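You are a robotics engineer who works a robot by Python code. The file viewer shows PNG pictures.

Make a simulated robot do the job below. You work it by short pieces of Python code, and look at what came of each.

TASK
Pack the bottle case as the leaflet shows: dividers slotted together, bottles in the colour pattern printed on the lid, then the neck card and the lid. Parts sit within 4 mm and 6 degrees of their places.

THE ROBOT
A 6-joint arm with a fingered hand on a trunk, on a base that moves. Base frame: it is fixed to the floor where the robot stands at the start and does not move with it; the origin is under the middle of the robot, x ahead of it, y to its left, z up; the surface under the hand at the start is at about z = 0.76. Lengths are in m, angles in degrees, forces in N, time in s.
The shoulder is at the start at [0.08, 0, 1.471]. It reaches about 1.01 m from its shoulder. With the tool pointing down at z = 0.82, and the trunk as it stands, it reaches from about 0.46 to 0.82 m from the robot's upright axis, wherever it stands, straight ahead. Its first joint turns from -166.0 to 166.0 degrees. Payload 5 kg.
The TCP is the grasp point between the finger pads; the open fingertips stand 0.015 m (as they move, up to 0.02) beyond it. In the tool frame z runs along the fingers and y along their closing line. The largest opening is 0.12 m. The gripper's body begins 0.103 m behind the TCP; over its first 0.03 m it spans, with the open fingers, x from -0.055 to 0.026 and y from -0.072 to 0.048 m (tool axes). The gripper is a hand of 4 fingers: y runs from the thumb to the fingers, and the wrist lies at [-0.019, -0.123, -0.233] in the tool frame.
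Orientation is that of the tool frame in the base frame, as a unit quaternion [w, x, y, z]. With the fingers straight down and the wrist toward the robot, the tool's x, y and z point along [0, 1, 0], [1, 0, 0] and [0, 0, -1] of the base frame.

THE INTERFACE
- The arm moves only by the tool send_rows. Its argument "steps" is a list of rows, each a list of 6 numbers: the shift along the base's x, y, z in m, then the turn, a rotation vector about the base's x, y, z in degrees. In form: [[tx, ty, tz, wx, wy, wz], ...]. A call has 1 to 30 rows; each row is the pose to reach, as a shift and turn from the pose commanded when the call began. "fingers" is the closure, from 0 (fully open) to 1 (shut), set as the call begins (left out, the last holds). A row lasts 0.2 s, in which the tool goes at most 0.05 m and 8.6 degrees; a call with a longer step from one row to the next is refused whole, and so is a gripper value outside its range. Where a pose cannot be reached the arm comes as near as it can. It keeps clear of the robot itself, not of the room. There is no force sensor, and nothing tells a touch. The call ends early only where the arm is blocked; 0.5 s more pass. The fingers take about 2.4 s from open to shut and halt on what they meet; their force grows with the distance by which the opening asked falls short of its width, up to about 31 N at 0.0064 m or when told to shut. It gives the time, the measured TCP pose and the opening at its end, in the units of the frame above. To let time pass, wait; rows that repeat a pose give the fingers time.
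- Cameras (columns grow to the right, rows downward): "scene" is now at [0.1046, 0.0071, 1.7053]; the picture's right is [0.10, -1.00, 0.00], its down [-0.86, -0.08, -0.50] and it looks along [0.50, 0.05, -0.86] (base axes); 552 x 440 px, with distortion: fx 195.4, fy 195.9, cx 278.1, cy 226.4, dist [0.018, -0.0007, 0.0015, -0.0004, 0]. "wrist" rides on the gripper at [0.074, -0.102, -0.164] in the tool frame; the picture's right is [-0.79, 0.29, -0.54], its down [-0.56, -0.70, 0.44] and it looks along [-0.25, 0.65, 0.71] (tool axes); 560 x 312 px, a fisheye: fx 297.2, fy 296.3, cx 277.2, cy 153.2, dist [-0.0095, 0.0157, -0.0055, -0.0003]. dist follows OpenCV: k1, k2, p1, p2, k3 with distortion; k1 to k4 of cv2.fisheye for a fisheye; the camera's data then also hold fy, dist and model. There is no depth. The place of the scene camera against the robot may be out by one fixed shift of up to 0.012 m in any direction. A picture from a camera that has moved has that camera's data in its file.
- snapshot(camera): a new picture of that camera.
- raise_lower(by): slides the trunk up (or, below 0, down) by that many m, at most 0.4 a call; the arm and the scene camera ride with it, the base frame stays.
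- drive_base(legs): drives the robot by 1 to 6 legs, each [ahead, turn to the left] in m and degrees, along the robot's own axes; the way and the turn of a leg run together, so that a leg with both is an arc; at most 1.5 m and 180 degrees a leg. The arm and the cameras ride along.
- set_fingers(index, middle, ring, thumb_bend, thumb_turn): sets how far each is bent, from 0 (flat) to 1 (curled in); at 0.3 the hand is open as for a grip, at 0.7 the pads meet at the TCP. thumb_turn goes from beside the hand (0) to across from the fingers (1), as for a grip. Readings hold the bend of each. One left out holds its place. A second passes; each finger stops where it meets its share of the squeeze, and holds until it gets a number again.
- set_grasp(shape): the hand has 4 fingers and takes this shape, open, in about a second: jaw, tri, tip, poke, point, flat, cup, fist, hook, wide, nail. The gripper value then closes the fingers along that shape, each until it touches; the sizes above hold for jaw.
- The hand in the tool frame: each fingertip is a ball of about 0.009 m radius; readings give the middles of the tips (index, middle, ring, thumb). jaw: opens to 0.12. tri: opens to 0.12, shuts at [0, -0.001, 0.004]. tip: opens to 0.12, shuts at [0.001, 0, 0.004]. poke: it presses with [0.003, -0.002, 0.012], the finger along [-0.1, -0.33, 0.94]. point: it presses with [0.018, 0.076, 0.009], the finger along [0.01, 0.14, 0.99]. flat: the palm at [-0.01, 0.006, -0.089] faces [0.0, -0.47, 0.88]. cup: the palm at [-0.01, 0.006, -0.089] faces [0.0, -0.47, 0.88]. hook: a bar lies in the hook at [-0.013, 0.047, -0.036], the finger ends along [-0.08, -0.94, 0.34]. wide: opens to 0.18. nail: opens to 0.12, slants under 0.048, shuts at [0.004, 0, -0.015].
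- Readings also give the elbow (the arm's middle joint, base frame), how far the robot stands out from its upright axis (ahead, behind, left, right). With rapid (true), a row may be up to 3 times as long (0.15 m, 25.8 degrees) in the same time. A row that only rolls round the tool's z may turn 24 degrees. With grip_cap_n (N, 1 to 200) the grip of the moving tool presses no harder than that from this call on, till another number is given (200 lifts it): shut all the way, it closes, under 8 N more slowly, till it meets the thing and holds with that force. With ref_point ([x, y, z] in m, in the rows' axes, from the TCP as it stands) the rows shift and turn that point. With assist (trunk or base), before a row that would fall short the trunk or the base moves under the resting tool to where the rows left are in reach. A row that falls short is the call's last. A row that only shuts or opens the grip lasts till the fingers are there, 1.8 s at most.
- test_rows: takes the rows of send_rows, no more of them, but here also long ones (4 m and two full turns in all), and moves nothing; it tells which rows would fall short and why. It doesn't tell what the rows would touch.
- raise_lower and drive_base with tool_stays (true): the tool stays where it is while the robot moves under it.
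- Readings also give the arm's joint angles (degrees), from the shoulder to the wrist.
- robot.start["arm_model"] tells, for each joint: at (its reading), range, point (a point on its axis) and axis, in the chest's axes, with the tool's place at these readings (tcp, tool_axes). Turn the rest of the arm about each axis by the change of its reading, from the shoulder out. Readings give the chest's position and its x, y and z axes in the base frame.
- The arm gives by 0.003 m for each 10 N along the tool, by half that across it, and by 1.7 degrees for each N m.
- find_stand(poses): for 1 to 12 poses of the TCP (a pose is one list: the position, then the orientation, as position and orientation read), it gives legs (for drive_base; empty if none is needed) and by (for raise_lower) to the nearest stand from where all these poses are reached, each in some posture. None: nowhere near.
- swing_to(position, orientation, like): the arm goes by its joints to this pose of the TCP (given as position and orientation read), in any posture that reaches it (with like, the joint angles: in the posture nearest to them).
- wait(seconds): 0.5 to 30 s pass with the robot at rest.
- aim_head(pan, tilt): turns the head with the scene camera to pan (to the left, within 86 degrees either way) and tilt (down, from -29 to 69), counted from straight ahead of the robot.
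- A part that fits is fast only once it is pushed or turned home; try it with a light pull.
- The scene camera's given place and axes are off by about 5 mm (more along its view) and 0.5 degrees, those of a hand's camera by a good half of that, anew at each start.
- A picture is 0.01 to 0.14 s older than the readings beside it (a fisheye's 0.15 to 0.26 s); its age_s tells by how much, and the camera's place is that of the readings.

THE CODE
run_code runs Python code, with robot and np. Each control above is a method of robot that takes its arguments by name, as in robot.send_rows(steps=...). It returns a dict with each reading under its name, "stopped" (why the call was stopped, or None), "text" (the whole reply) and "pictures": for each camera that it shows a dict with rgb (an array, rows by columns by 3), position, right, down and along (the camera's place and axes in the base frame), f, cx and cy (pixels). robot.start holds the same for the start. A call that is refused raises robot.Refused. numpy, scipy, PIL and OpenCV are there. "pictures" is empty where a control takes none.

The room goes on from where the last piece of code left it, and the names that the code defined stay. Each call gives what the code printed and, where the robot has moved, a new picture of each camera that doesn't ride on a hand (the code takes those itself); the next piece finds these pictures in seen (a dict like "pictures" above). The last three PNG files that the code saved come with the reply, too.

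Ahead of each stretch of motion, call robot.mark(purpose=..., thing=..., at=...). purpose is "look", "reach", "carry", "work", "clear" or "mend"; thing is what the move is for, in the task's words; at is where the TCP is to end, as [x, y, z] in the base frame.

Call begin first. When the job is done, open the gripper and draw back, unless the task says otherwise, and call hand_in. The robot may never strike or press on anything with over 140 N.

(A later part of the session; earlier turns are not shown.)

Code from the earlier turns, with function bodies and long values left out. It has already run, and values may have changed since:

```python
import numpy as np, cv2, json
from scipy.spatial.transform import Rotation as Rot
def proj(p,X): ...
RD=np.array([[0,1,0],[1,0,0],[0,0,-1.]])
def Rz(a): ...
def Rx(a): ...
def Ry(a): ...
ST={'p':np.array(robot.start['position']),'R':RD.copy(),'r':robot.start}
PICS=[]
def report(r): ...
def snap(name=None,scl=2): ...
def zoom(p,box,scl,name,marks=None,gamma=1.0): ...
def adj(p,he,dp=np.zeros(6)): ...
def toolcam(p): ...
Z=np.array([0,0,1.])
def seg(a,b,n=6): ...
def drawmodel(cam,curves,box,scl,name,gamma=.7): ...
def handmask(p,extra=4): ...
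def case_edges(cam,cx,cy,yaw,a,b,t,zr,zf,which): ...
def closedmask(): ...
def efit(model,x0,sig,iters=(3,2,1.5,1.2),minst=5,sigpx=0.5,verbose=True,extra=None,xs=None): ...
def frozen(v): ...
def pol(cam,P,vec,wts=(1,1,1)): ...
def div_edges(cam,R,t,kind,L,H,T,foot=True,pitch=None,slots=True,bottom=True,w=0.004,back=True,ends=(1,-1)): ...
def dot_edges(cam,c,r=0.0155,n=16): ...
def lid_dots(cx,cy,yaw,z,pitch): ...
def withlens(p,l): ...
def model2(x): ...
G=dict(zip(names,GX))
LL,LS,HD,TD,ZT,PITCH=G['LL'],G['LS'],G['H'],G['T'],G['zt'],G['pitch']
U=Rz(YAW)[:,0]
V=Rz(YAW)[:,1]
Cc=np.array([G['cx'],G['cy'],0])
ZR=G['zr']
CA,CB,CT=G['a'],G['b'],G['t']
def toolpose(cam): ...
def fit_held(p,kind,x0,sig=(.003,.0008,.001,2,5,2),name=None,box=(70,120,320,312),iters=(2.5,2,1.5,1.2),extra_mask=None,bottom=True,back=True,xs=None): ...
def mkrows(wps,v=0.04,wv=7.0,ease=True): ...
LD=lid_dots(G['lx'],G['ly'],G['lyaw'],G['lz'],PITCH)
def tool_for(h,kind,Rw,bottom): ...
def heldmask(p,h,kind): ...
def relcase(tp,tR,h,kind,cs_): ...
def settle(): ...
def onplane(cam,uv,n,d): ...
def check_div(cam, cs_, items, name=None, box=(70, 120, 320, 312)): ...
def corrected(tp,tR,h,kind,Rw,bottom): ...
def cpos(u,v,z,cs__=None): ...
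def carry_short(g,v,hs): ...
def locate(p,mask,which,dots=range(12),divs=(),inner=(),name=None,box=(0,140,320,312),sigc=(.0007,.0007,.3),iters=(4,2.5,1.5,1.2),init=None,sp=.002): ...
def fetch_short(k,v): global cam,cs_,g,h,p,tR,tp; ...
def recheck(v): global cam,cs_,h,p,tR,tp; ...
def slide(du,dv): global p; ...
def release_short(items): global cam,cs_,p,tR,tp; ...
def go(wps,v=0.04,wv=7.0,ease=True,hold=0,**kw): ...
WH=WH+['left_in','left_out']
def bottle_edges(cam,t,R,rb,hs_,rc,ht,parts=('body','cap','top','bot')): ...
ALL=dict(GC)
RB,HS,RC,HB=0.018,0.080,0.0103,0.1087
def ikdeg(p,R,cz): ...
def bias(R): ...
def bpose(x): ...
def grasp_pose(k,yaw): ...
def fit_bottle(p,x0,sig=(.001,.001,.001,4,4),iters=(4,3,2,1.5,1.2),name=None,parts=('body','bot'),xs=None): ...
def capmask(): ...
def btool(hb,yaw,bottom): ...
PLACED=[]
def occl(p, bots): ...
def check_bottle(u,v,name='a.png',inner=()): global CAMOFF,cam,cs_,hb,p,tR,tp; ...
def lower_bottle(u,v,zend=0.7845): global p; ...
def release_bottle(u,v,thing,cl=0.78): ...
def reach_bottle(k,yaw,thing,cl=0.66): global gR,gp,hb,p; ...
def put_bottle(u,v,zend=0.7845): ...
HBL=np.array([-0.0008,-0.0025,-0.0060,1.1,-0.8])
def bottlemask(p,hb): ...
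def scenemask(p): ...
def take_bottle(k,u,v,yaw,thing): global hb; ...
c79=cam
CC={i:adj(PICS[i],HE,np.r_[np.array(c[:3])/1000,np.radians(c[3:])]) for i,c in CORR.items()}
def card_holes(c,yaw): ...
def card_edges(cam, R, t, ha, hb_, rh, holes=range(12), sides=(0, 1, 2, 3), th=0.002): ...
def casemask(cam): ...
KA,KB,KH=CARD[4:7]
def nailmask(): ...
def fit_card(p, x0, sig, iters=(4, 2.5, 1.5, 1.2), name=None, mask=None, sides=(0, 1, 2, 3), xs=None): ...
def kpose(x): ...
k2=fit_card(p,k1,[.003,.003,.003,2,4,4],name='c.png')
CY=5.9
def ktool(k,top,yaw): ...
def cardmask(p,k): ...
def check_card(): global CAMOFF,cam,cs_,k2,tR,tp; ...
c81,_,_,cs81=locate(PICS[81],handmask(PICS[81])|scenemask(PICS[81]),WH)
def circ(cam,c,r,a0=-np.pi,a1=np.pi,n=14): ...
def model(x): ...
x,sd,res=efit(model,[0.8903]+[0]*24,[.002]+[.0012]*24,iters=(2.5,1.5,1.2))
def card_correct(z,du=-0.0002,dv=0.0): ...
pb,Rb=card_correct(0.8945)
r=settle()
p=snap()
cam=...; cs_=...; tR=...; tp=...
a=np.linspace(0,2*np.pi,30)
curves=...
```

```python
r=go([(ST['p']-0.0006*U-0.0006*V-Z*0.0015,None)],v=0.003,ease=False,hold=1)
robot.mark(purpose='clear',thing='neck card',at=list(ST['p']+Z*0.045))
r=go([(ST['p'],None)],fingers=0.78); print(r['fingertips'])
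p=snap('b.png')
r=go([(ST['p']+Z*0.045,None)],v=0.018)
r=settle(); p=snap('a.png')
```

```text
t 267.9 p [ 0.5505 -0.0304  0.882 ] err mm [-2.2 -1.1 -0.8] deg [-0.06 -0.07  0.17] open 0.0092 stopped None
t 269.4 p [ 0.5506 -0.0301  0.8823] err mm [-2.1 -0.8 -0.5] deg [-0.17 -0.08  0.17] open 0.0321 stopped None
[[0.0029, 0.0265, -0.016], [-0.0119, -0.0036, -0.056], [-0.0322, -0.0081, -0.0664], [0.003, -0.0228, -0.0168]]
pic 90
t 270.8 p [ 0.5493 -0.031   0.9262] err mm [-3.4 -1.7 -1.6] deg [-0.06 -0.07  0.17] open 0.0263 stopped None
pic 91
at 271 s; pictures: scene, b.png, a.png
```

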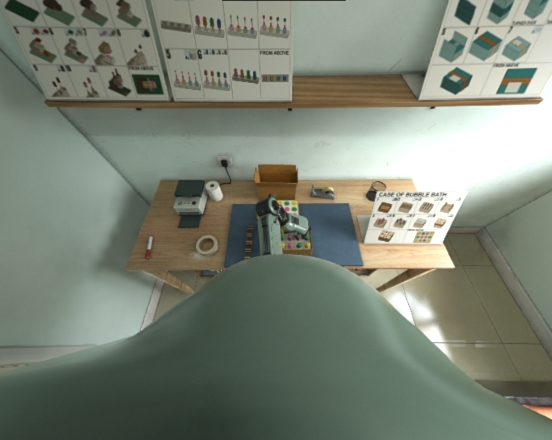

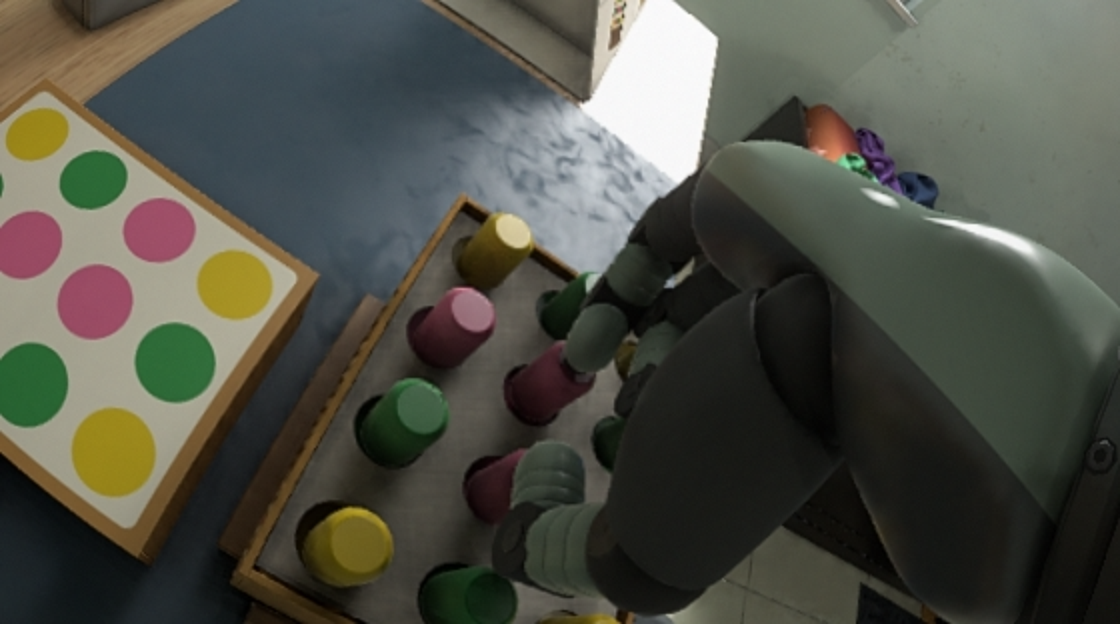

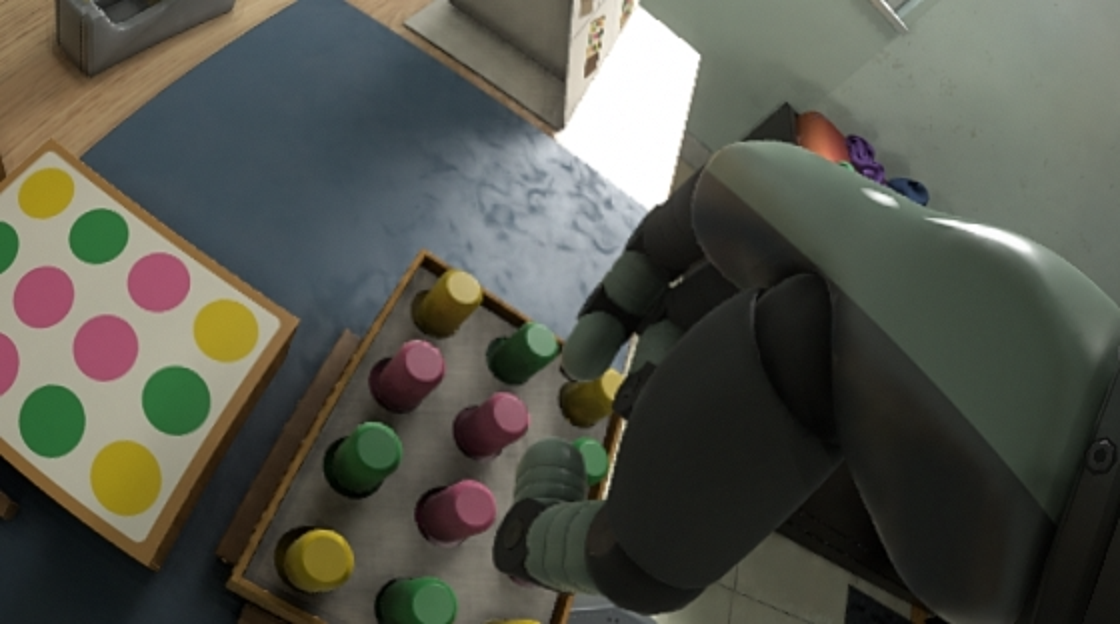

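```python
c91,tp,tR,cs_=locate(p,nailmask(),[],sigc=(.0001,.0001,.02))
c90,_,_,_=locate(PICS[90],nailmask(),[],sigc=(.0001,.0001,.02))
def model(x):
    R=Rz(CY+x[3])@Rx(x[4])@Ry(x[5]); t=cpos(x[0],x[1],x[2]); E=[]
    for cm in (c90,c91):
        cm['mask']=nailmask()|scenemask(PICS[90] if cm is c90 else PICS[91])
        c=R.T@(cm['position']-t)
        for k in range(12):
            h_=np.array([(1-k//4)*PITCH,(1.5-k%4)*PITCH,0]); ph=np.arctan2(c[1]-h_[1],c[0]-h_[0]); a=ph+np.linspace(-1.2,1.2,10)
            P=(h_+np.c_[KH*np.cos(a),KH*np.sin(a),0*a])@R.T+t; E.append((cm,P,'mag'))
        cm['mask']=nailmask()
    return E
x,sd,res=efit(model,[0,0,0.8645,0,0,0],[.001,.001,.004,.7,3,3],iters=(3,2,1.5,1.2))
print(x[:3]*1000,x[3:],sd)
drawmodel(c91,[e[1] for e in model(x) if e[0] is c91],(100,110,330,312),4.5,'a.png',gamma=.6)
# lid
Lc=np.array([G['lx'],G['ly'],0]); LY=G['lyaw']; LZ=G['lz']
def lid_edges(cam,R,t,ha,hb_,H,top=(0,1,2,3),bot=(),vert=()):
    # R columns: a (long), b (short), c up; t: centre of the top face
    E=[]; m=.004
    S=[((ha,-hb_+m),(ha,hb_-m)),((-ha,-hb_+m),(-ha,hb_-m)),((-ha+m,hb_),(ha-m,hb_)),((-ha+m,-hb_),(ha-m,-hb_))]
    for s_ in top: E.append((cam,seg(S[s_][0]+(0,),S[s_][1]+(0,),14)@R.T+t,'mag'))
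    for s_ in bot: E.append((cam,seg(S[s_][0]+(-H,),S[s_][1]+(-H,),14)@R.T+t,'mag'))
    for a,b in vert: E.append((cam,seg((a*ha,b*hb_,-.006),(a*ha,b*hb_,-H+.006),6)@R.T+t,'mag'))
    return E
c0_=dict(ALL[0]); c32=dict(ALL[32]); c32['mask']=closedmask(); c79['mask']=bottlemask(PICS[79],HBL)
def model(x):
    R=Rz(x[2]); t=np.r_[x[0],x[1],LZ]
    return lid_edges(c0_,R,t,*x[3:6],top=(0,2,3))+lid_edges(c79,R,t,*x[3:6],top=(0,1,2,3),bot=(1,),vert=((-1,1),(-1,-1)))+lid_edges(c32,R,t,*x[3:6],top=(0,1,2,3),bot=(1,2))+lid_edges(c91,R,t,*x[3:6],top=(0,1,2,3),bot=(1,))
x,sd,res=efit(model,[Lc[0],Lc[1],LY,0.0895,0.0685,0.051],[.001,.001,.3,.003,.003,.003],iters=(3,2,1.5,1.2))
print(x,sd); LID=x.copy()
drawmodel(c79,[e[1] for e in model(x) if e[0] is c79],(0,50,170,250),4.5,'b.png')
drawmodel(c32,[e[1] for e in model(x) if e[0] is c32],(0,30,190,250),4.5,'c.png')
```

```text
rms px 0.13 n 155
cam corr [-3.0339 -1.2156 -0.76  ] [ 0.0228 -0.01    0.0881] case [ 0.5502 -0.0265  5.9   ] d [0. 0.] tool-cmd [-6.3925 -2.5808 -3.176 ] [ 0.1039 -0.0928  0.1809]
rms px 0.15 n 135
cam corr [-4.0392 -1.8847 -1.1063] [0.0171 0.0063 0.0228] case [ 0.5502 -0.0265  5.9   ] d [0. 0.] tool-cmd [-5.898  -1.5452 -2.1742] [-0.0226 -0.1781  0.2086]
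rms px 0.76 n 130
[  1.2103   0.9757 866.1383] [-0.1344  1.8692 -1.7149] [0.0001 0.0002 0.0004 0.0946 0.2798 0.4571]
rms px 0.25 n 248
[0.7322 0.0215 5.8285 0.0893 0.0684 0.0519] [0.0001 0.0001 0.0536 0.0001 0.0001 0.0006]
at 271 s; pictures: a.png, b.png, c.png
```

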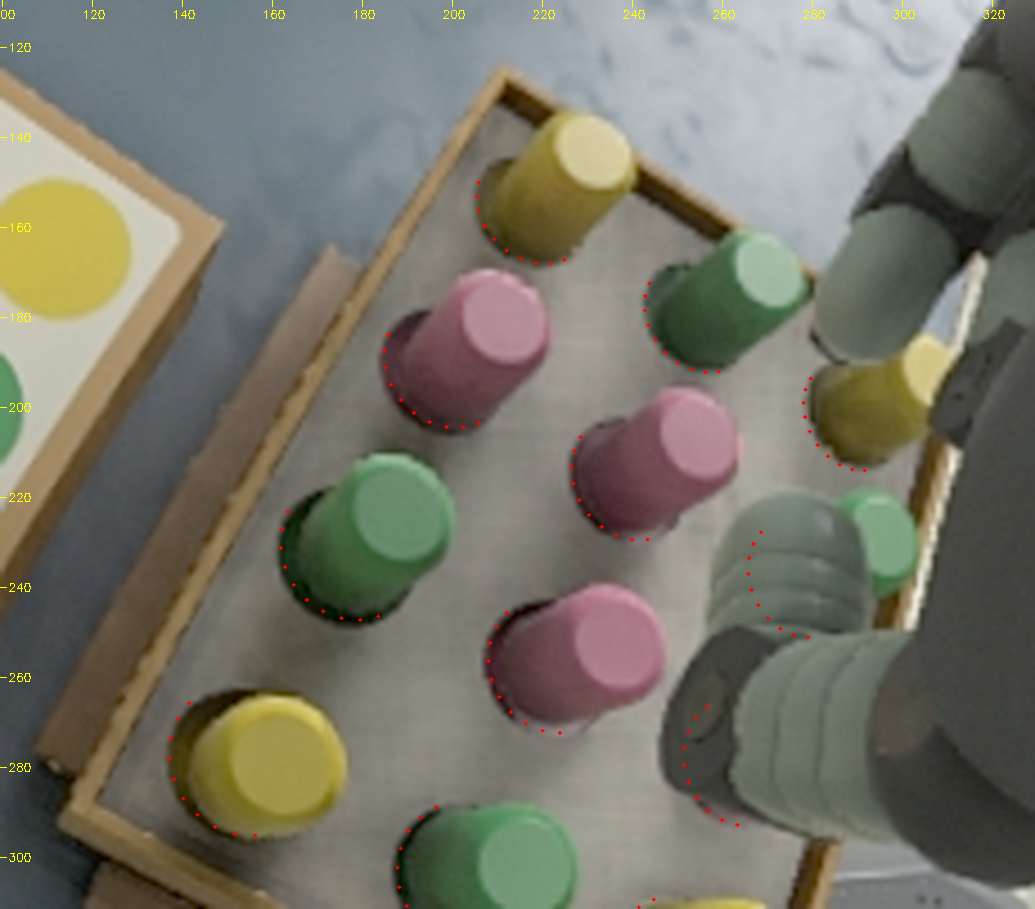

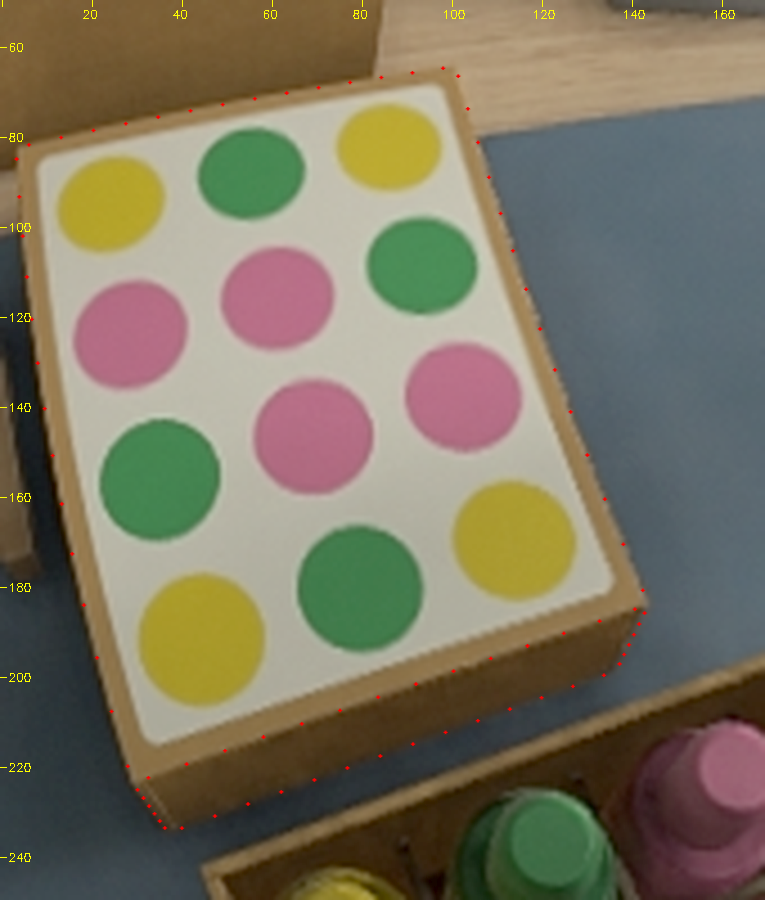

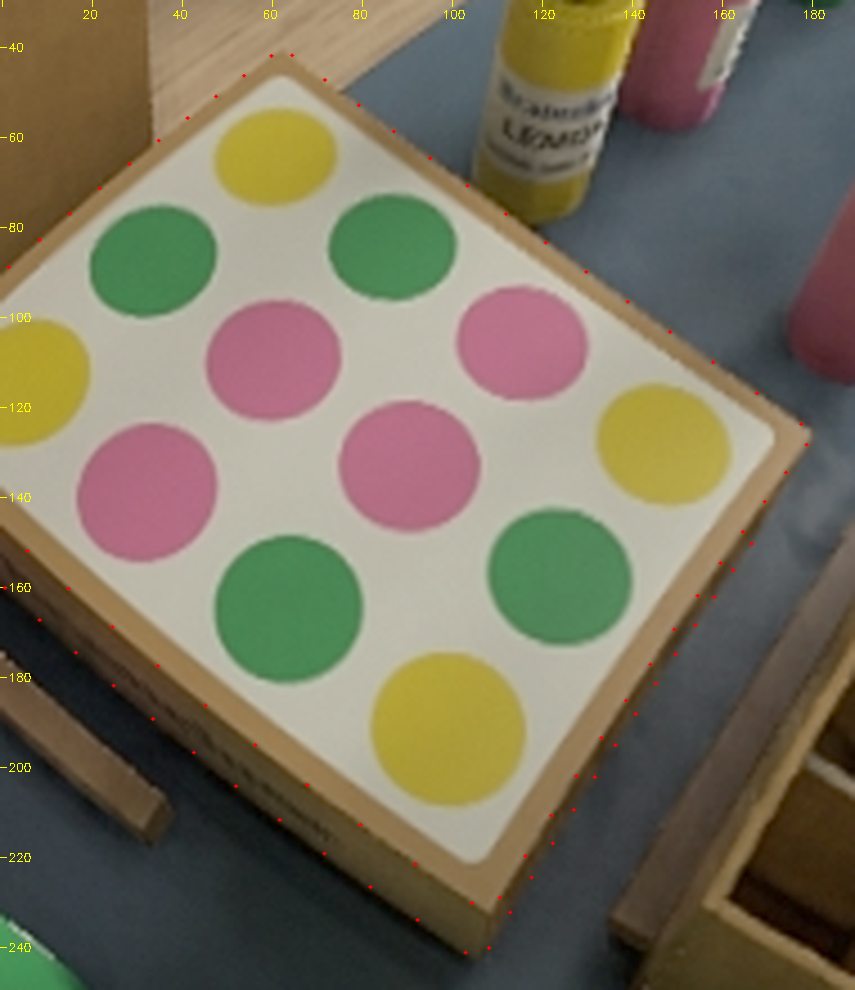

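```python
def model(x):
    R=Rz(CY+x[3])@Rx(x[4])@Ry(x[5]); t=cpos(x[0],x[1],x[2]); E=[]
    for cm in (c90,c91):
        c=frozen(R.T@(cm['position']-t))
        for k in range(12):
            h_=np.array([(1-k//4)*PITCH,(1.5-k%4)*PITCH,0]); ph=np.arctan2(c[1]-h_[1],c[0]-h_[0]); a=ph+np.linspace(-1.45,1.45,12)
            P=(h_+np.c_[KH*np.cos(a),KH*np.sin(a),0*a])@R.T+t
            E.append((cm,P,pol(cm,P,R@np.array([np.cos(ph),np.sin(ph),0]))))
        for p0,p1,vec in (((-KA+.004,-KB,0),(KA-.004,-KB,0),(0,1,0)),((-KA,-KB+.004,0),(-KA,KB-.004,0),(1,0,0))):
            P=seg(p0,p1,30)@R.T+t; E.append((cm,P,pol(cm,P,R@np.array(vec,float),(0.2,.5,1))))
    return E
for cm,i in ((c90,90),(c91,91)):
    m=np.zeros((312,560),np.uint8); a=np.linspace(0,2*np.pi,16)
    for u_,v_ in PLACED:
        P=np.vstack([np.c_[RC*np.cos(a),RC*np.sin(a),0*a+z] for z in (0.872,0.889)])+cpos(u_*PITCH,v_*PITCH,0)
        cv2.fillConvexPoly(m,cv2.convexHull(np.round(proj(cm,P)).astype(np.int32)),1)
    cm['mask']=nailmask()|m
x,sd,res=efit(model,[0,0,0.8645,0,0,0],[.001,.001,.004,.7,3,3],iters=(2.5,2,1.5,1.2))
print(x[:3]*1000,x[3:],sd)
drawmodel(c90,[e[1] for e in model(x) if e[0] is c90],(105,90,320,312),4.5,'a.png',gamma=.6)
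zoom(c90,(105,220,225,312),9,'b.png',gamma=.6)
zoom(c91,(100,240,320,312),5,'c.png',gamma=.6)
```

```text
rms px 0.71 n 165
[  1.377    1.7317 867.1419] [-0.0372  1.3909 -1.9042] [0.0001 0.0002 0.0004 0.0795 0.2437 0.4037]
at 271 s; pictures: a.png, b.png, c.png
```

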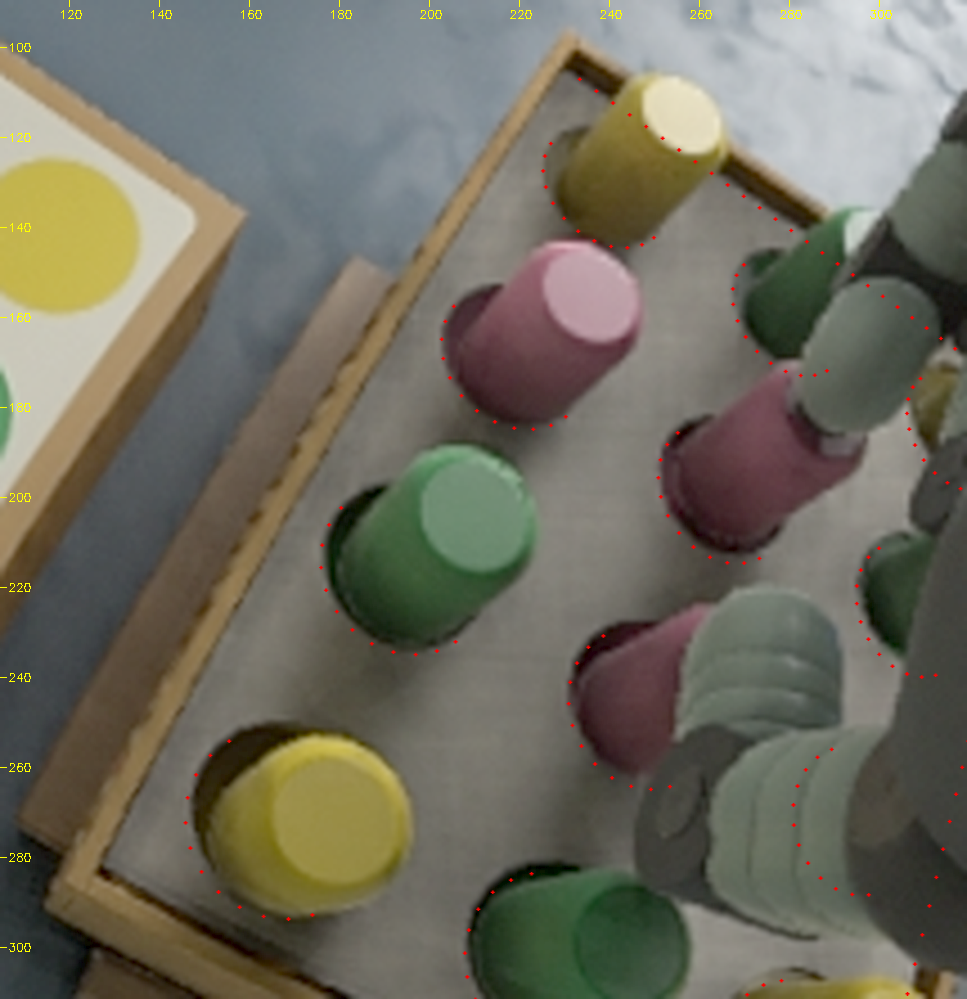

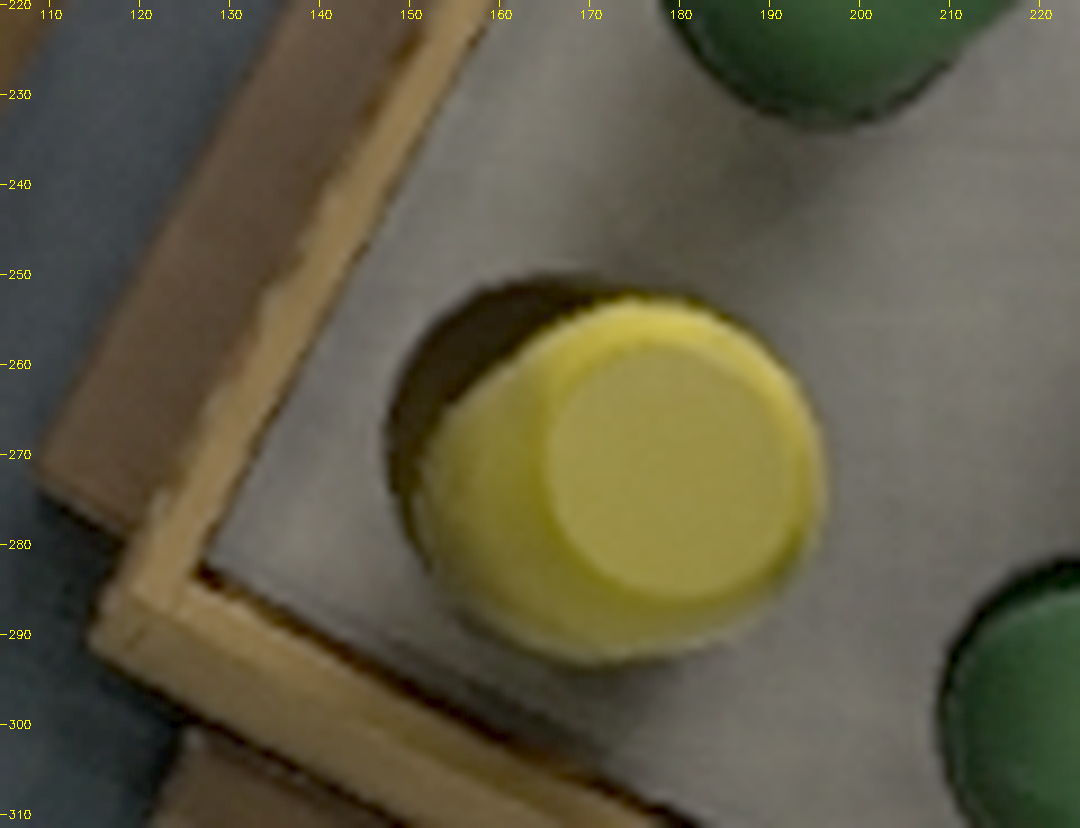

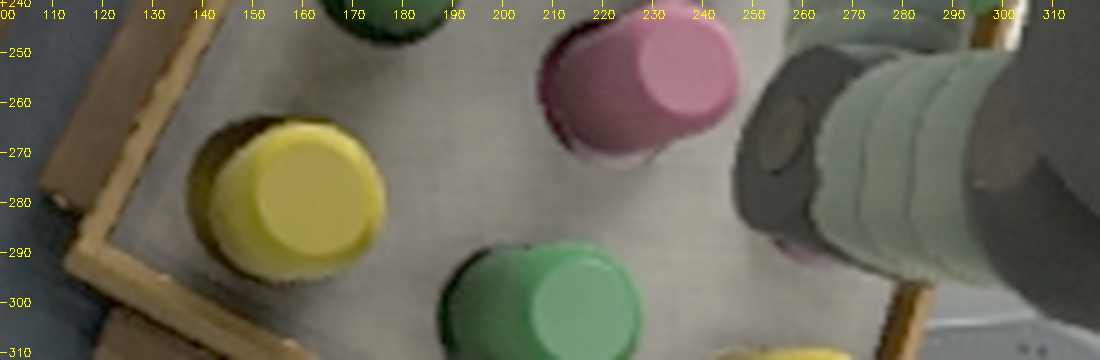

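```python
for cm,i in ((c90,90),(c91,91)):
    def model(x):
        c_=adj(cm,np.zeros(6),x[6:12])
        R=Rz(CY+x[3])@Rx(x[4])@Ry(x[5]); t=cpos(x[0],x[1],x[2]); E=[]
        c=frozen(R.T@(c_['position']-t))
        for k in range(12):
            h_=np.array([(1-k//4)*PITCH,(1.5-k%4)*PITCH,0]); ph=np.arctan2(c[1]-h_[1],c[0]-h_[0]); a=ph+np.linspace(-1.45,1.45,12)
            P=(h_+np.c_[KH*np.cos(a),KH*np.sin(a),0*a])@R.T+t
            E.append((c_,P,pol(c_,P,R@np.array([np.cos(ph),np.sin(ph),0]))))
        E+=case_edges(c_,Cc[0],Cc[1],CY,CA,CB,CT,ZR,0.779,['right_in','near_in','left_in'])
        E+=[dot_edges(c_,LD[k],G['rd']) for k in range(12)]
        return E
    x,sd,res=efit(model,[0,0,0.8645,0,0,0]+[0]*6,[.001,.001,.004,.7,3,3]+[.001]*6,iters=(2.5,2,1.5,1.2))
    print(i,x[:3]*1000,x[3:6],sd[:6],x[6:]*1000)
    E=model(x); drawmodel(E[0][0],[e[1] for e in E],(105,90,320,312),4.5,'a.png' if i==90 else 'b.png',gamma=.6)
```

```text
rms px 0.21 n 217
90 [  0.9214  -0.5673 865.4585] [ 0.1019  0.6886 -0.2159] [0.0001 0.0003 0.0005 0.1056 0.3025 0.4568] [-0.0158 -0.1937  0.0583  0.3487  0.1947  0.8303]
rms px 0.19 n 250
91 [  0.8057   1.1264 864.3287] [ 0.1511 -0.2635  0.0855] [0.0002 0.0002 0.0006 0.1056 0.3799 0.5489] [-0.0131 -0.1585  0.0744  0.2298  0.1712  0.7407]
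at 271 s; pictures: a.png, b.png
```

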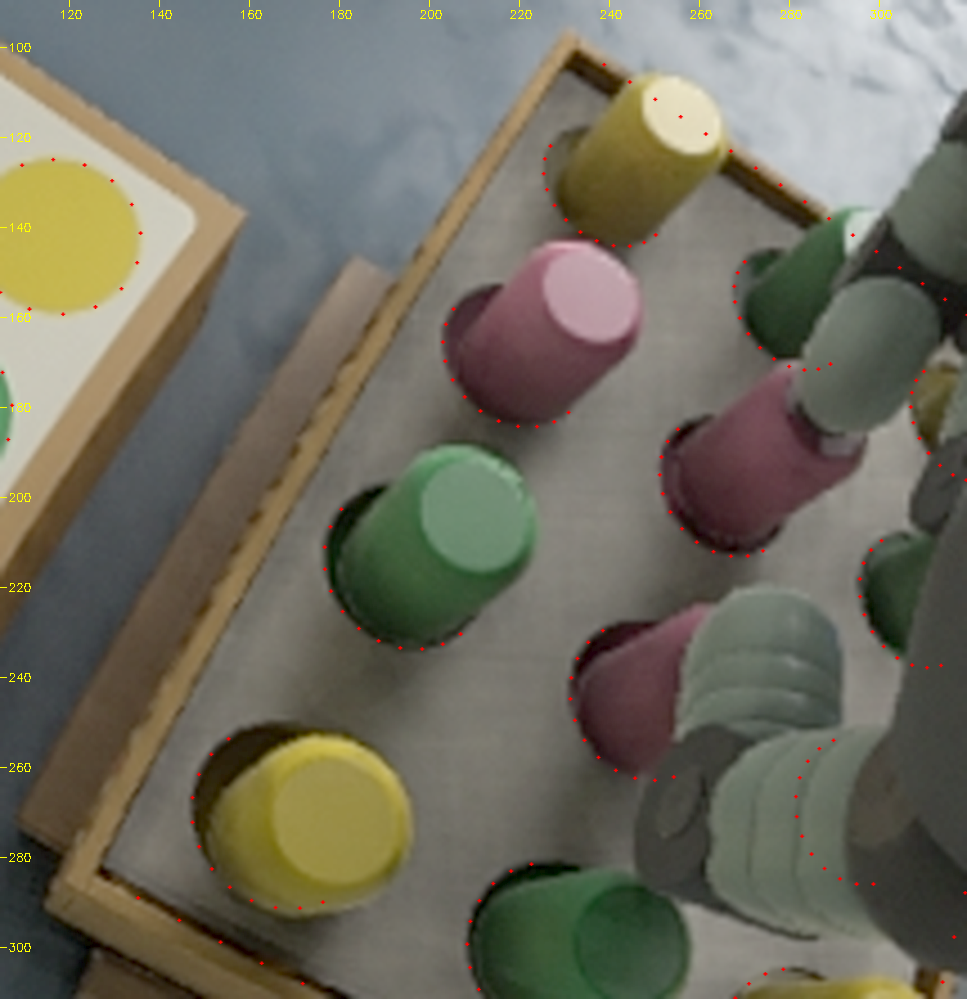

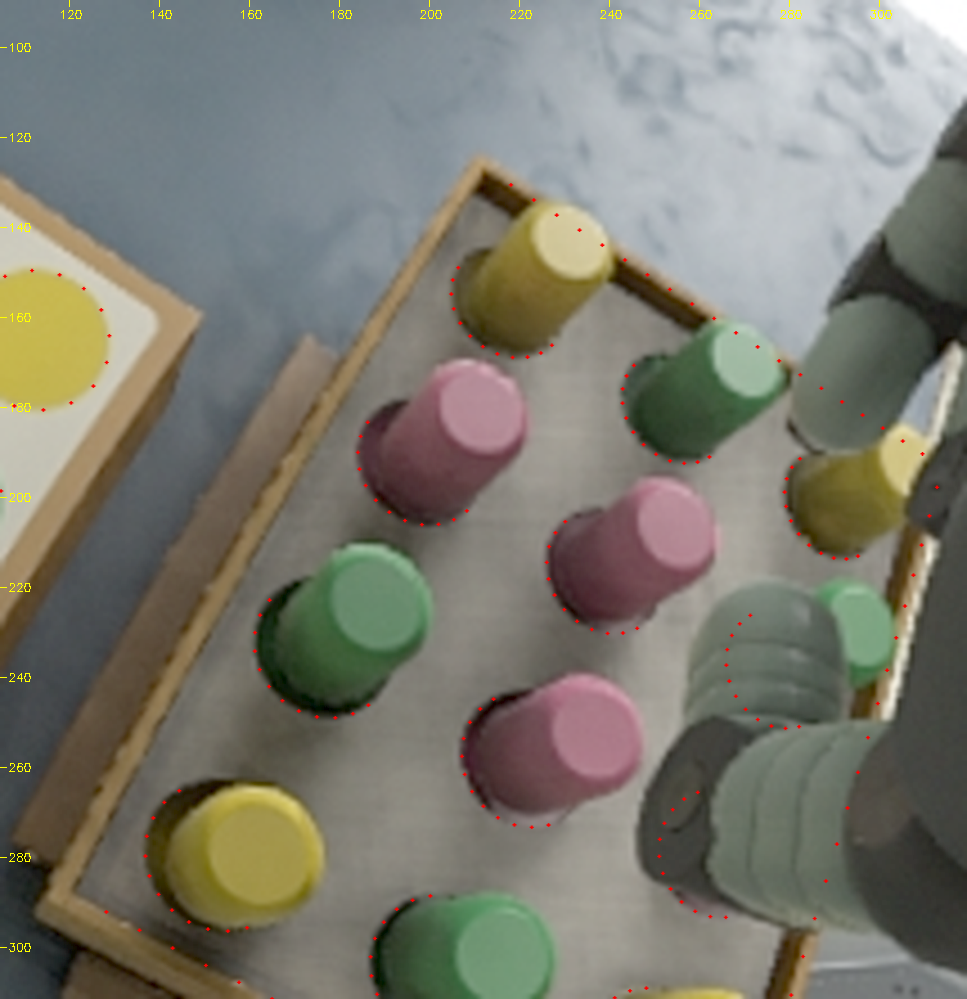

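```python
LA,LB,LH=LID[3],LID[4],0.0515; Lc=np.r_[LID[:2],0]; LY=LID[2]
for cz in (1.511,1.47,1.44,1.41):
    for yaw in (-90,90):
        print(cz,yaw,[ikdeg(Lc+Z*z,Rz(LY+yaw)@RD,cz) for z in (0.805,0.935)],ikdeg((Lc+Cc)/2+Z*0.935,Rz(LY+yaw/2)@RD,cz))
    print(cz,'place',[ikdeg(Cc+Z*z,Rz(CY)@RD,cz) for z in (0.87,0.935)], 'now',ikdeg(ST['p'],ST['R'],cz))
# landmarks for later: nest strip and feet
zoom(PICS[47],(60,170,240,312),6,'a.png',gamma=.7); zoom(PICS[35],(20,90,260,312),4.5,'b.png',gamma=.7)
```

```text
1.511 -90 [(array([-12.,  47.,  12., -40., -63., 115.]), np.float64(0.144)), (array([-13.,  42.,  43., -37., -91.,  98.]), np.float64(0.0))] (array([ -8.,  11.,  93., -27., -79.,  46.]), np.float64(0.0))
1.511 90 [(array([   7.,   49.,   12.,   38.,  -62., -120.]), np.float64(0.281)), (array([   8.,   58.,   12.,   36.,  -79., -114.]), np.float64(0.064))] (array([ 12.,  19.,  82.,  33., -84., -62.]), np.float64(0.0))
1.511 place [(array([  9.,  -4., 100.,  11., -61., -18.]), np.float64(0.0)), (array([  9.,  -3., 110.,  10., -72., -15.]), np.float64(0.0))] now (array([ -12.,   10.,   94.,  -38., -104.,   87.]), np.float64(0.0))
1.47 -90 [(array([-13.,  50.,  12., -39., -69., 113.]), np.float64(0.061)), (array([-13.,  41.,  53., -37., -97.,  94.]), np.float64(0.0))] (array([ -8.,  13.,  99., -26., -84.,  43.]), np.float64(0.0))
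1.47 90 [(array([   8.,   52.,   12.,   37.,  -68., -118.]), np.float64(0.204)), (array([   8.,   61.,   12.,   36.,  -84., -111.]), np.float64(0.01))] (array([ 12.,  20.,  88.,  33., -89., -58.]), np.float64(0.0))
1.47 place [(array([  9.,  -3., 107.,  10., -68., -16.]), np.float64(0.0)), (array([  9.,  -1., 116.,   9., -79., -14.]), np.float64(0.0))] now (array([ -12.,   11.,  100.,  -39., -109.,   83.]), np.float64(0.0))
1.44 -90 [(array([-13.,  52.,  12., -38., -73., 111.]), np.float64(0.006)), (array([ -13.,   41.,   58.,  -37., -101.,   91.]), np.float64(0.0))] (array([ -8.,  14., 102., -26., -89.,  41.]), np.float64(0.0))
1.44 90 [(array([   8.,   54.,   12.,   37.,  -72., -117.]), np.float64(0.153)), (array([   8.,   55.,   29.,   36.,  -94., -105.]), np.float64(0.0))] (array([ 12.,  21.,  92.,  33., -93., -56.]), np.float64(0.0))
1.44 place [(array([  9.,  -3., 111.,  10., -73., -15.]), np.float64(0.0)), (array([  9.,   0., 119.,   9., -84., -13.]), np.float64(0.0))] now (array([ -12.,   12.,  103.,  -40., -113.,   80.]), np.float64(0.0))
1.41 -90 [(array([-13.,  44.,  34., -37., -85., 103.]), np.float64(0.0)), (array([ -13.,   41.,   62.,  -38., -105.,   88.]), np.float64(0.0))] (array([ -8.,  15., 105., -26., -93.,  39.]), np.float64(0.0))
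1.41 90 [(array([   8.,   56.,   12.,   36.,  -76., -115.]), np.float64(0.106)), (array([   8.,   54.,   38.,   36.,  -99., -101.]), np.float64(0.0))] (array([ 12.,  22.,  95.,  33., -97., -53.]), np.float64(0.0))
1.41 place [(array([  9.,  -2., 115.,   9., -78., -14.]), np.float64(0.0)), (array([  9.,   2., 123.,   9., -89., -13.]), np.float64(0.0))] now (array([ -12.,   13.,  107.,  -42., -115.,   76.]), np.float64(0.024))
at 271 s; pictures: a.png, b.png
```

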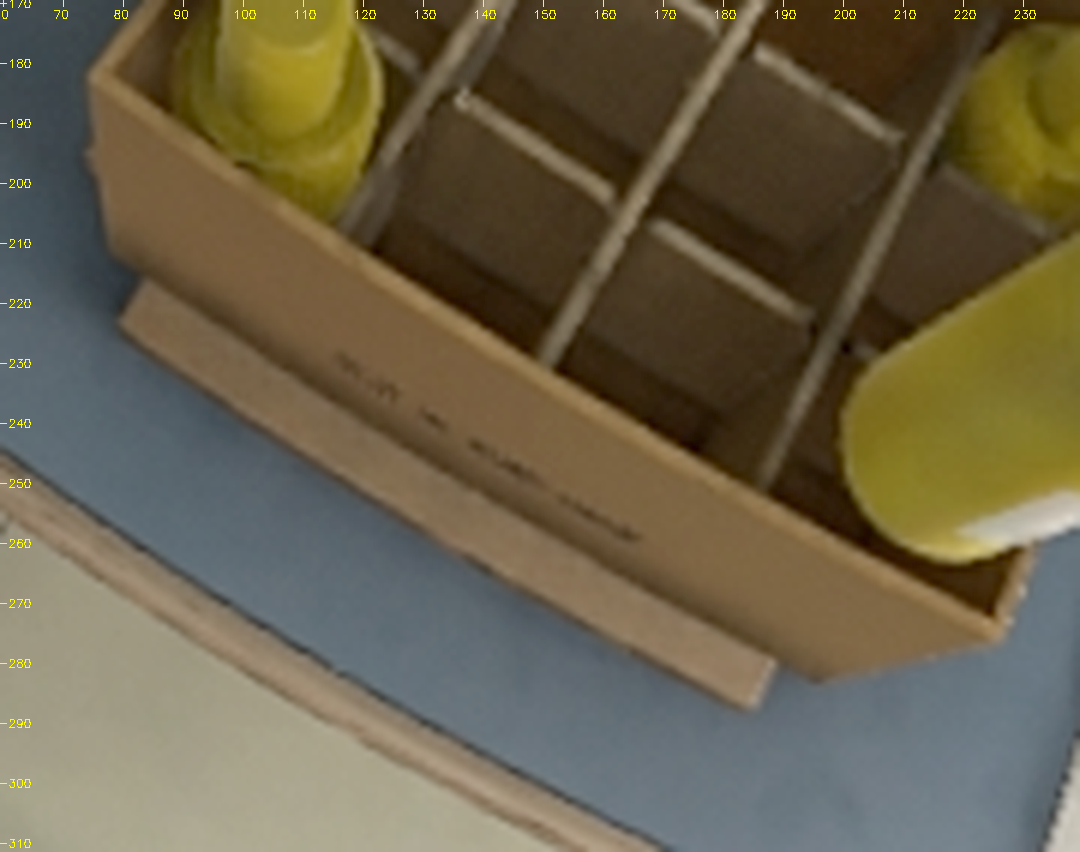

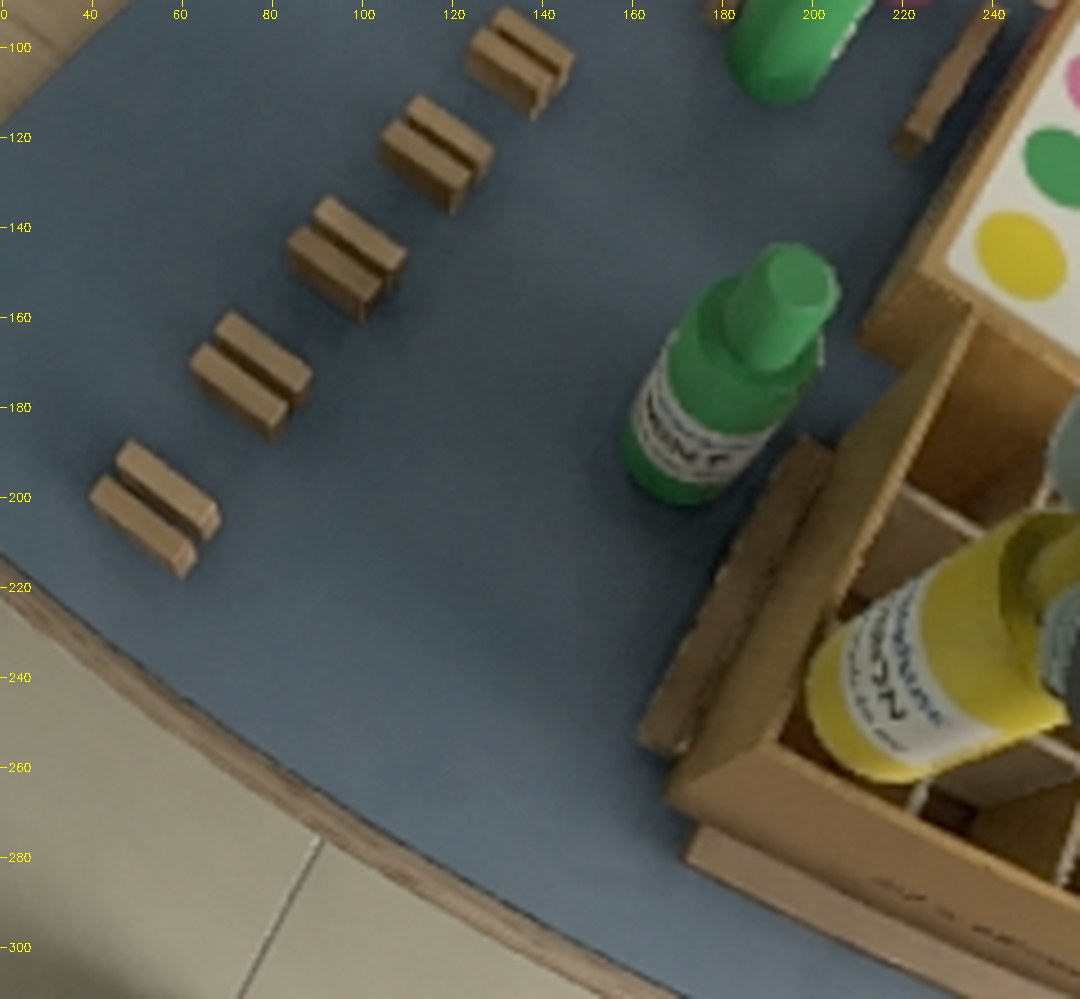

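```python
RL=Rz(LY-90)@RD
lp=Lc-RL@np.array([-0.004,-0.0035,0])-bias(RL)*[1,1,0]
robot.mark(purpose='reach',thing='lid',at=list(lp+Z*0.808))
r=robot.set_grasp(shape='wide'); ST['r']=r; print(r['fingertips'],r['bend'],r['opening'])
r=go([(lp+Z*0.955,RL)],v=0.04,fingers=0.09); print(r['fingertips'],r['bend'],r['opening'])
r=robot.raise_lower(by=-0.11); ST['r']=r; ST['p']=ST['p']-Z*0.11; report(r); print(r['chest position'],r['elbow'])
r=settle(); print(r['fingertips'])
p=snap('a.png')
```

```text
[[0.0069, 0.0959, -0.018], [-0.0143, 0.0943, -0.0175], [-0.0357, 0.0922, -0.0174], [-0.0016, -0.0991, -0.0175]] [0.16, 0.18, 0.18, 0.0, 1.0] 0.1732
t 274.4 p [0.7394 0.0205 0.9525] err mm [-1.8 -1.7 -2.5] deg [ 0.11  0.01 -0.1 ] open 0.1631 stopped None
[[0.0083, 0.091, -0.0107], [-0.0138, 0.0907, -0.0111], [-0.0352, 0.0918, -0.0157], [-0.0004, -0.0926, -0.0111]] [0.19, 0.2, 0.18, 0.0, 1.0] 0.1631
t 276.3 p [0.7404 0.0217 0.8437] err mm [-0.8 -0.5 -1.3] deg [ 0.12 -0.11  0.02] open 0.1639 stopped None
[0.0008, 0.0007, 1.4015] [0.3774, 0.0673, 1.1303]
[[0.0082, 0.0909, -0.0118], [-0.0138, 0.0907, -0.0111], [-0.0352, 0.0918, -0.0157], [-0.0005, -0.0935, -0.0108]]
pic 92
at 277 s; pictures: scene, a.png
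```

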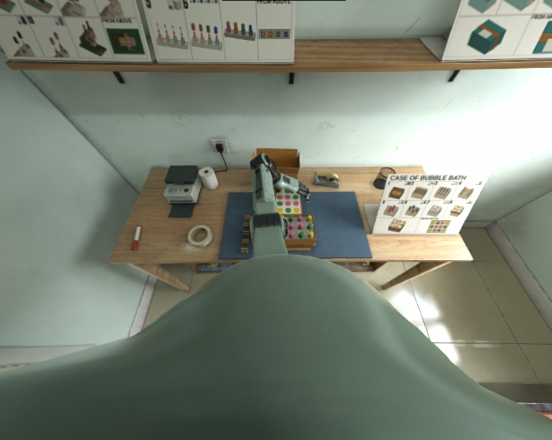

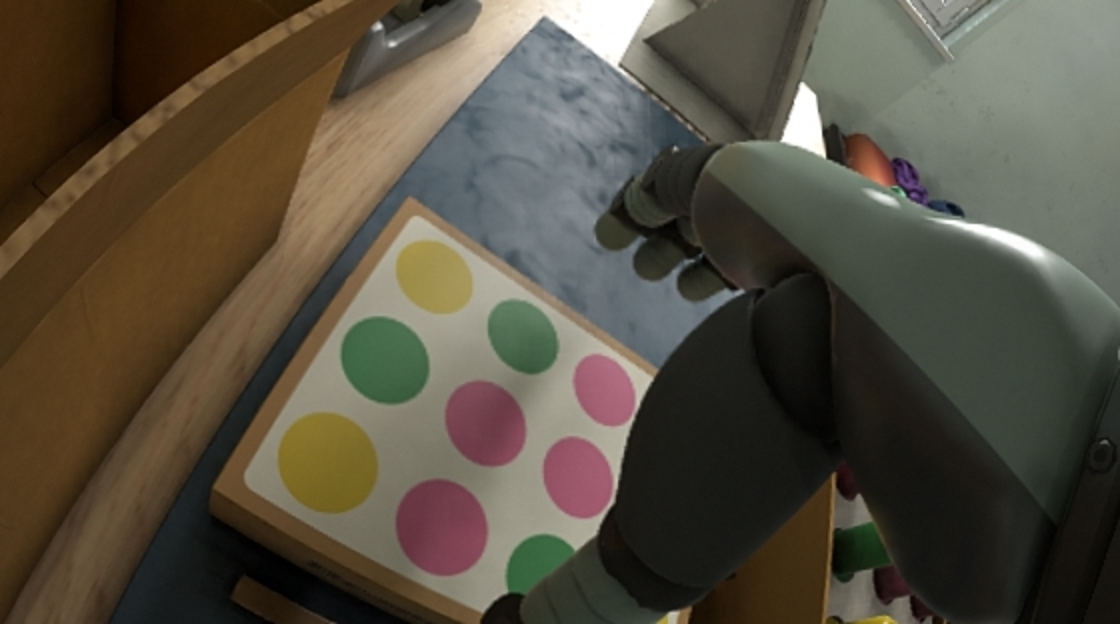

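```python
def widemask():
    m=np.zeros((312,560),np.uint8)
    cv2.fillPoly(m,[np.array([(284,135),(294,105),(330,70),(360,66),(560,130),(560,312),(236,312),(240,290),(262,280),(298,258),(312,205),(325,185),(300,160)])],1)
    return cv2.dilate(m,np.ones((5,5),np.uint8))
def fit_lid(p,x0,sig,iters=(4,2.5,1.5,1.2),name=None,bot=(2,),vert=((1,1),),xs=None,mask=None):
    cam=toolcam(p); cam['mask']=widemask() if mask is None else mask
    def model(x):
        R,t=kpose(x); D=lid_dots(0,0,0,0,PITCH); E=[]
        for d in D:
            c_,P,m_=dot_edges(cam,d,G['rd']); E.append((cam,P@R.T+t,m_))
        return E+lid_edges(cam,R,t,LA,LB,LH,top=(0,2,3),bot=bot,vert=vert)
    x,sd,res=efit(model,x0,sig,iters=iters,xs=xs)
    print('lid in tool mm',x[:3]*1000,'deg',x[3:],'sd',sd[:3]*1000,sd[3:])
    if name: drawmodel(cam,[e[1] for e in model(x)],(90,40,370,312),3.7,name,gamma=.7)
    return x
l0=fit_lid(p,[-0.004,-0.0035,0.015,0,0,0],[.003,.003,.003,1,.3,.3],name='a.png',bot=(),vert=())
zoom(toolcam(p),(280,55,390,165),8,'b.png',gamma=.5,marks=[t+np.array([0.0005,-0.0027,-0.002]) for t in p['tips']])
zoom(toolcam(p),(220,230,370,312),7,'c.png',gamma=.5,marks=[t+np.array([0.0005,-0.0027,-0.002]) for t in p['tips']])
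```

```text
rms px 0.23 n 152
lid in tool mm [-3.5052 -3.7139 14.091 ] deg [ 0.0649 -0.1366  0.0092] sd [0.0596 0.1128 0.2117] [0.069  0.1434 0.152 ]
at 277 s; pictures: a.png, b.png, c.png
```

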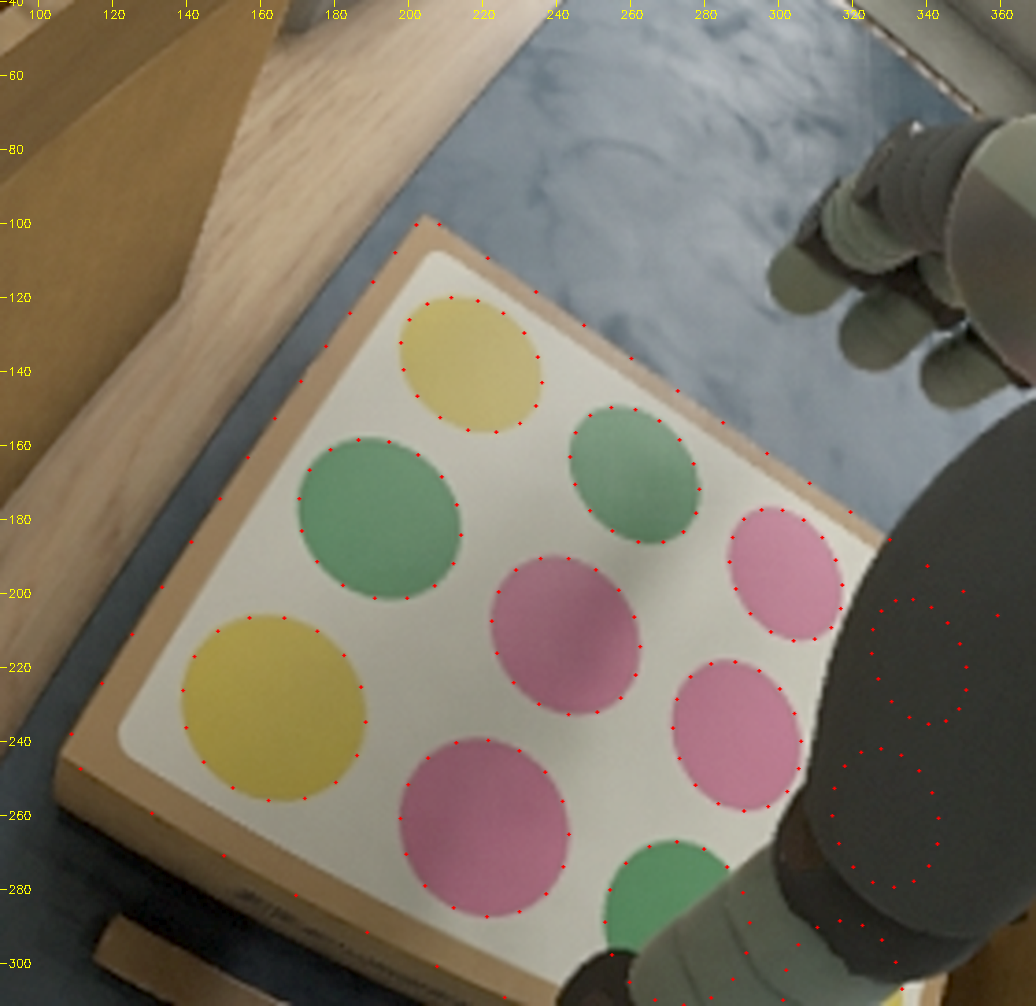

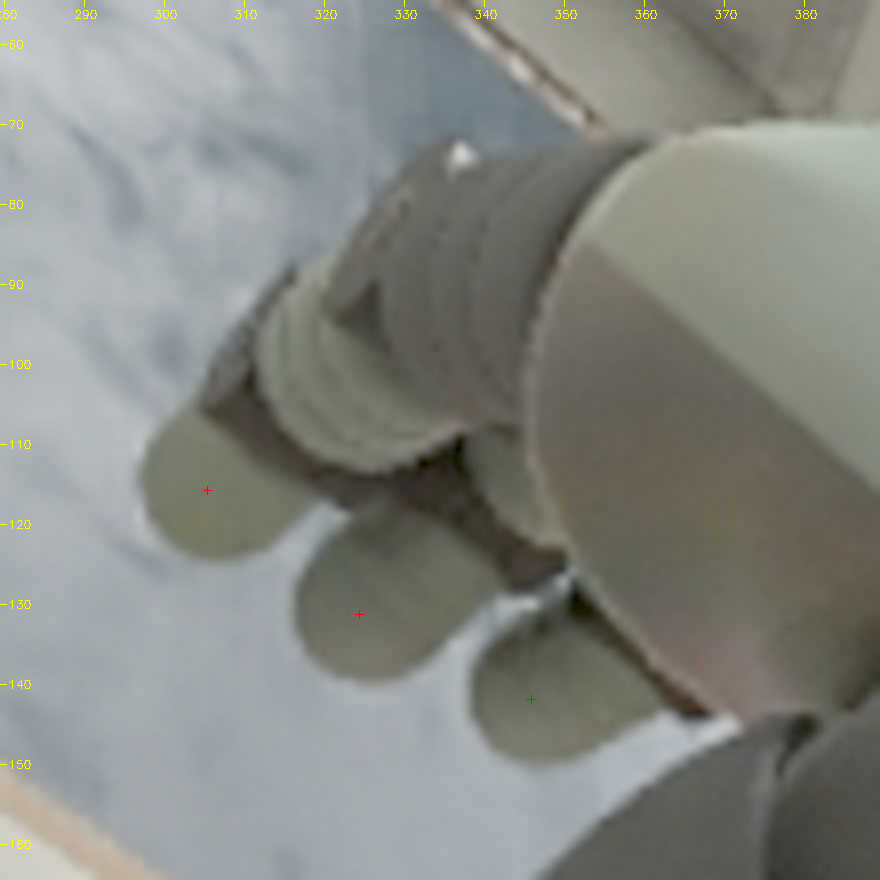

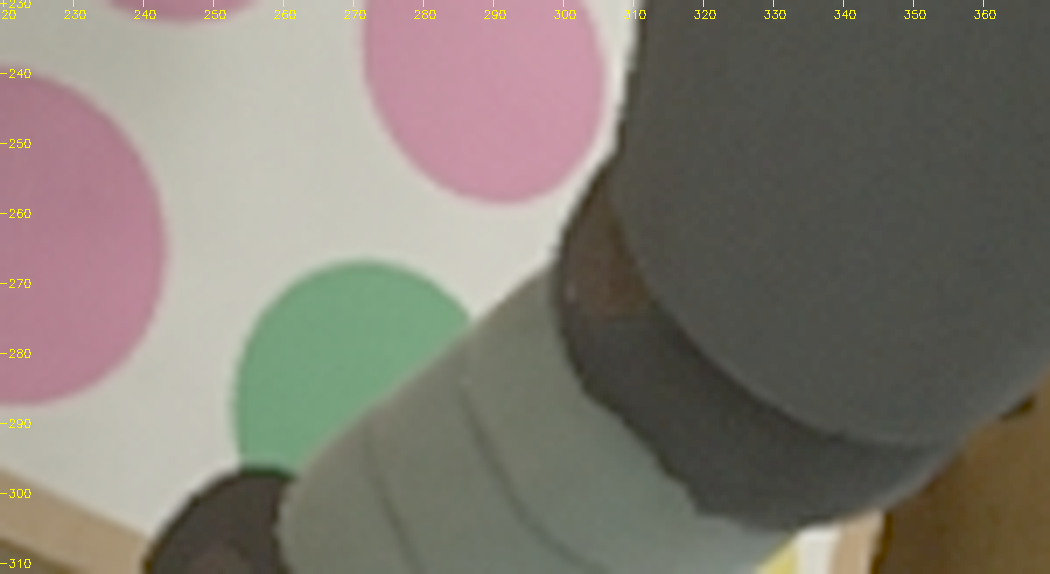

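```python
import inspect
p=snap('w0.png')
s=robot.snapshot(camera='scene')['pictures']['scene']
from PIL import Image
Image.fromarray(s['rgb']).resize((1104,880),Image.LANCZOS).save('s0.png')
```

```text
pic 93
at 277 s; pictures: w0.png, s0.png
```

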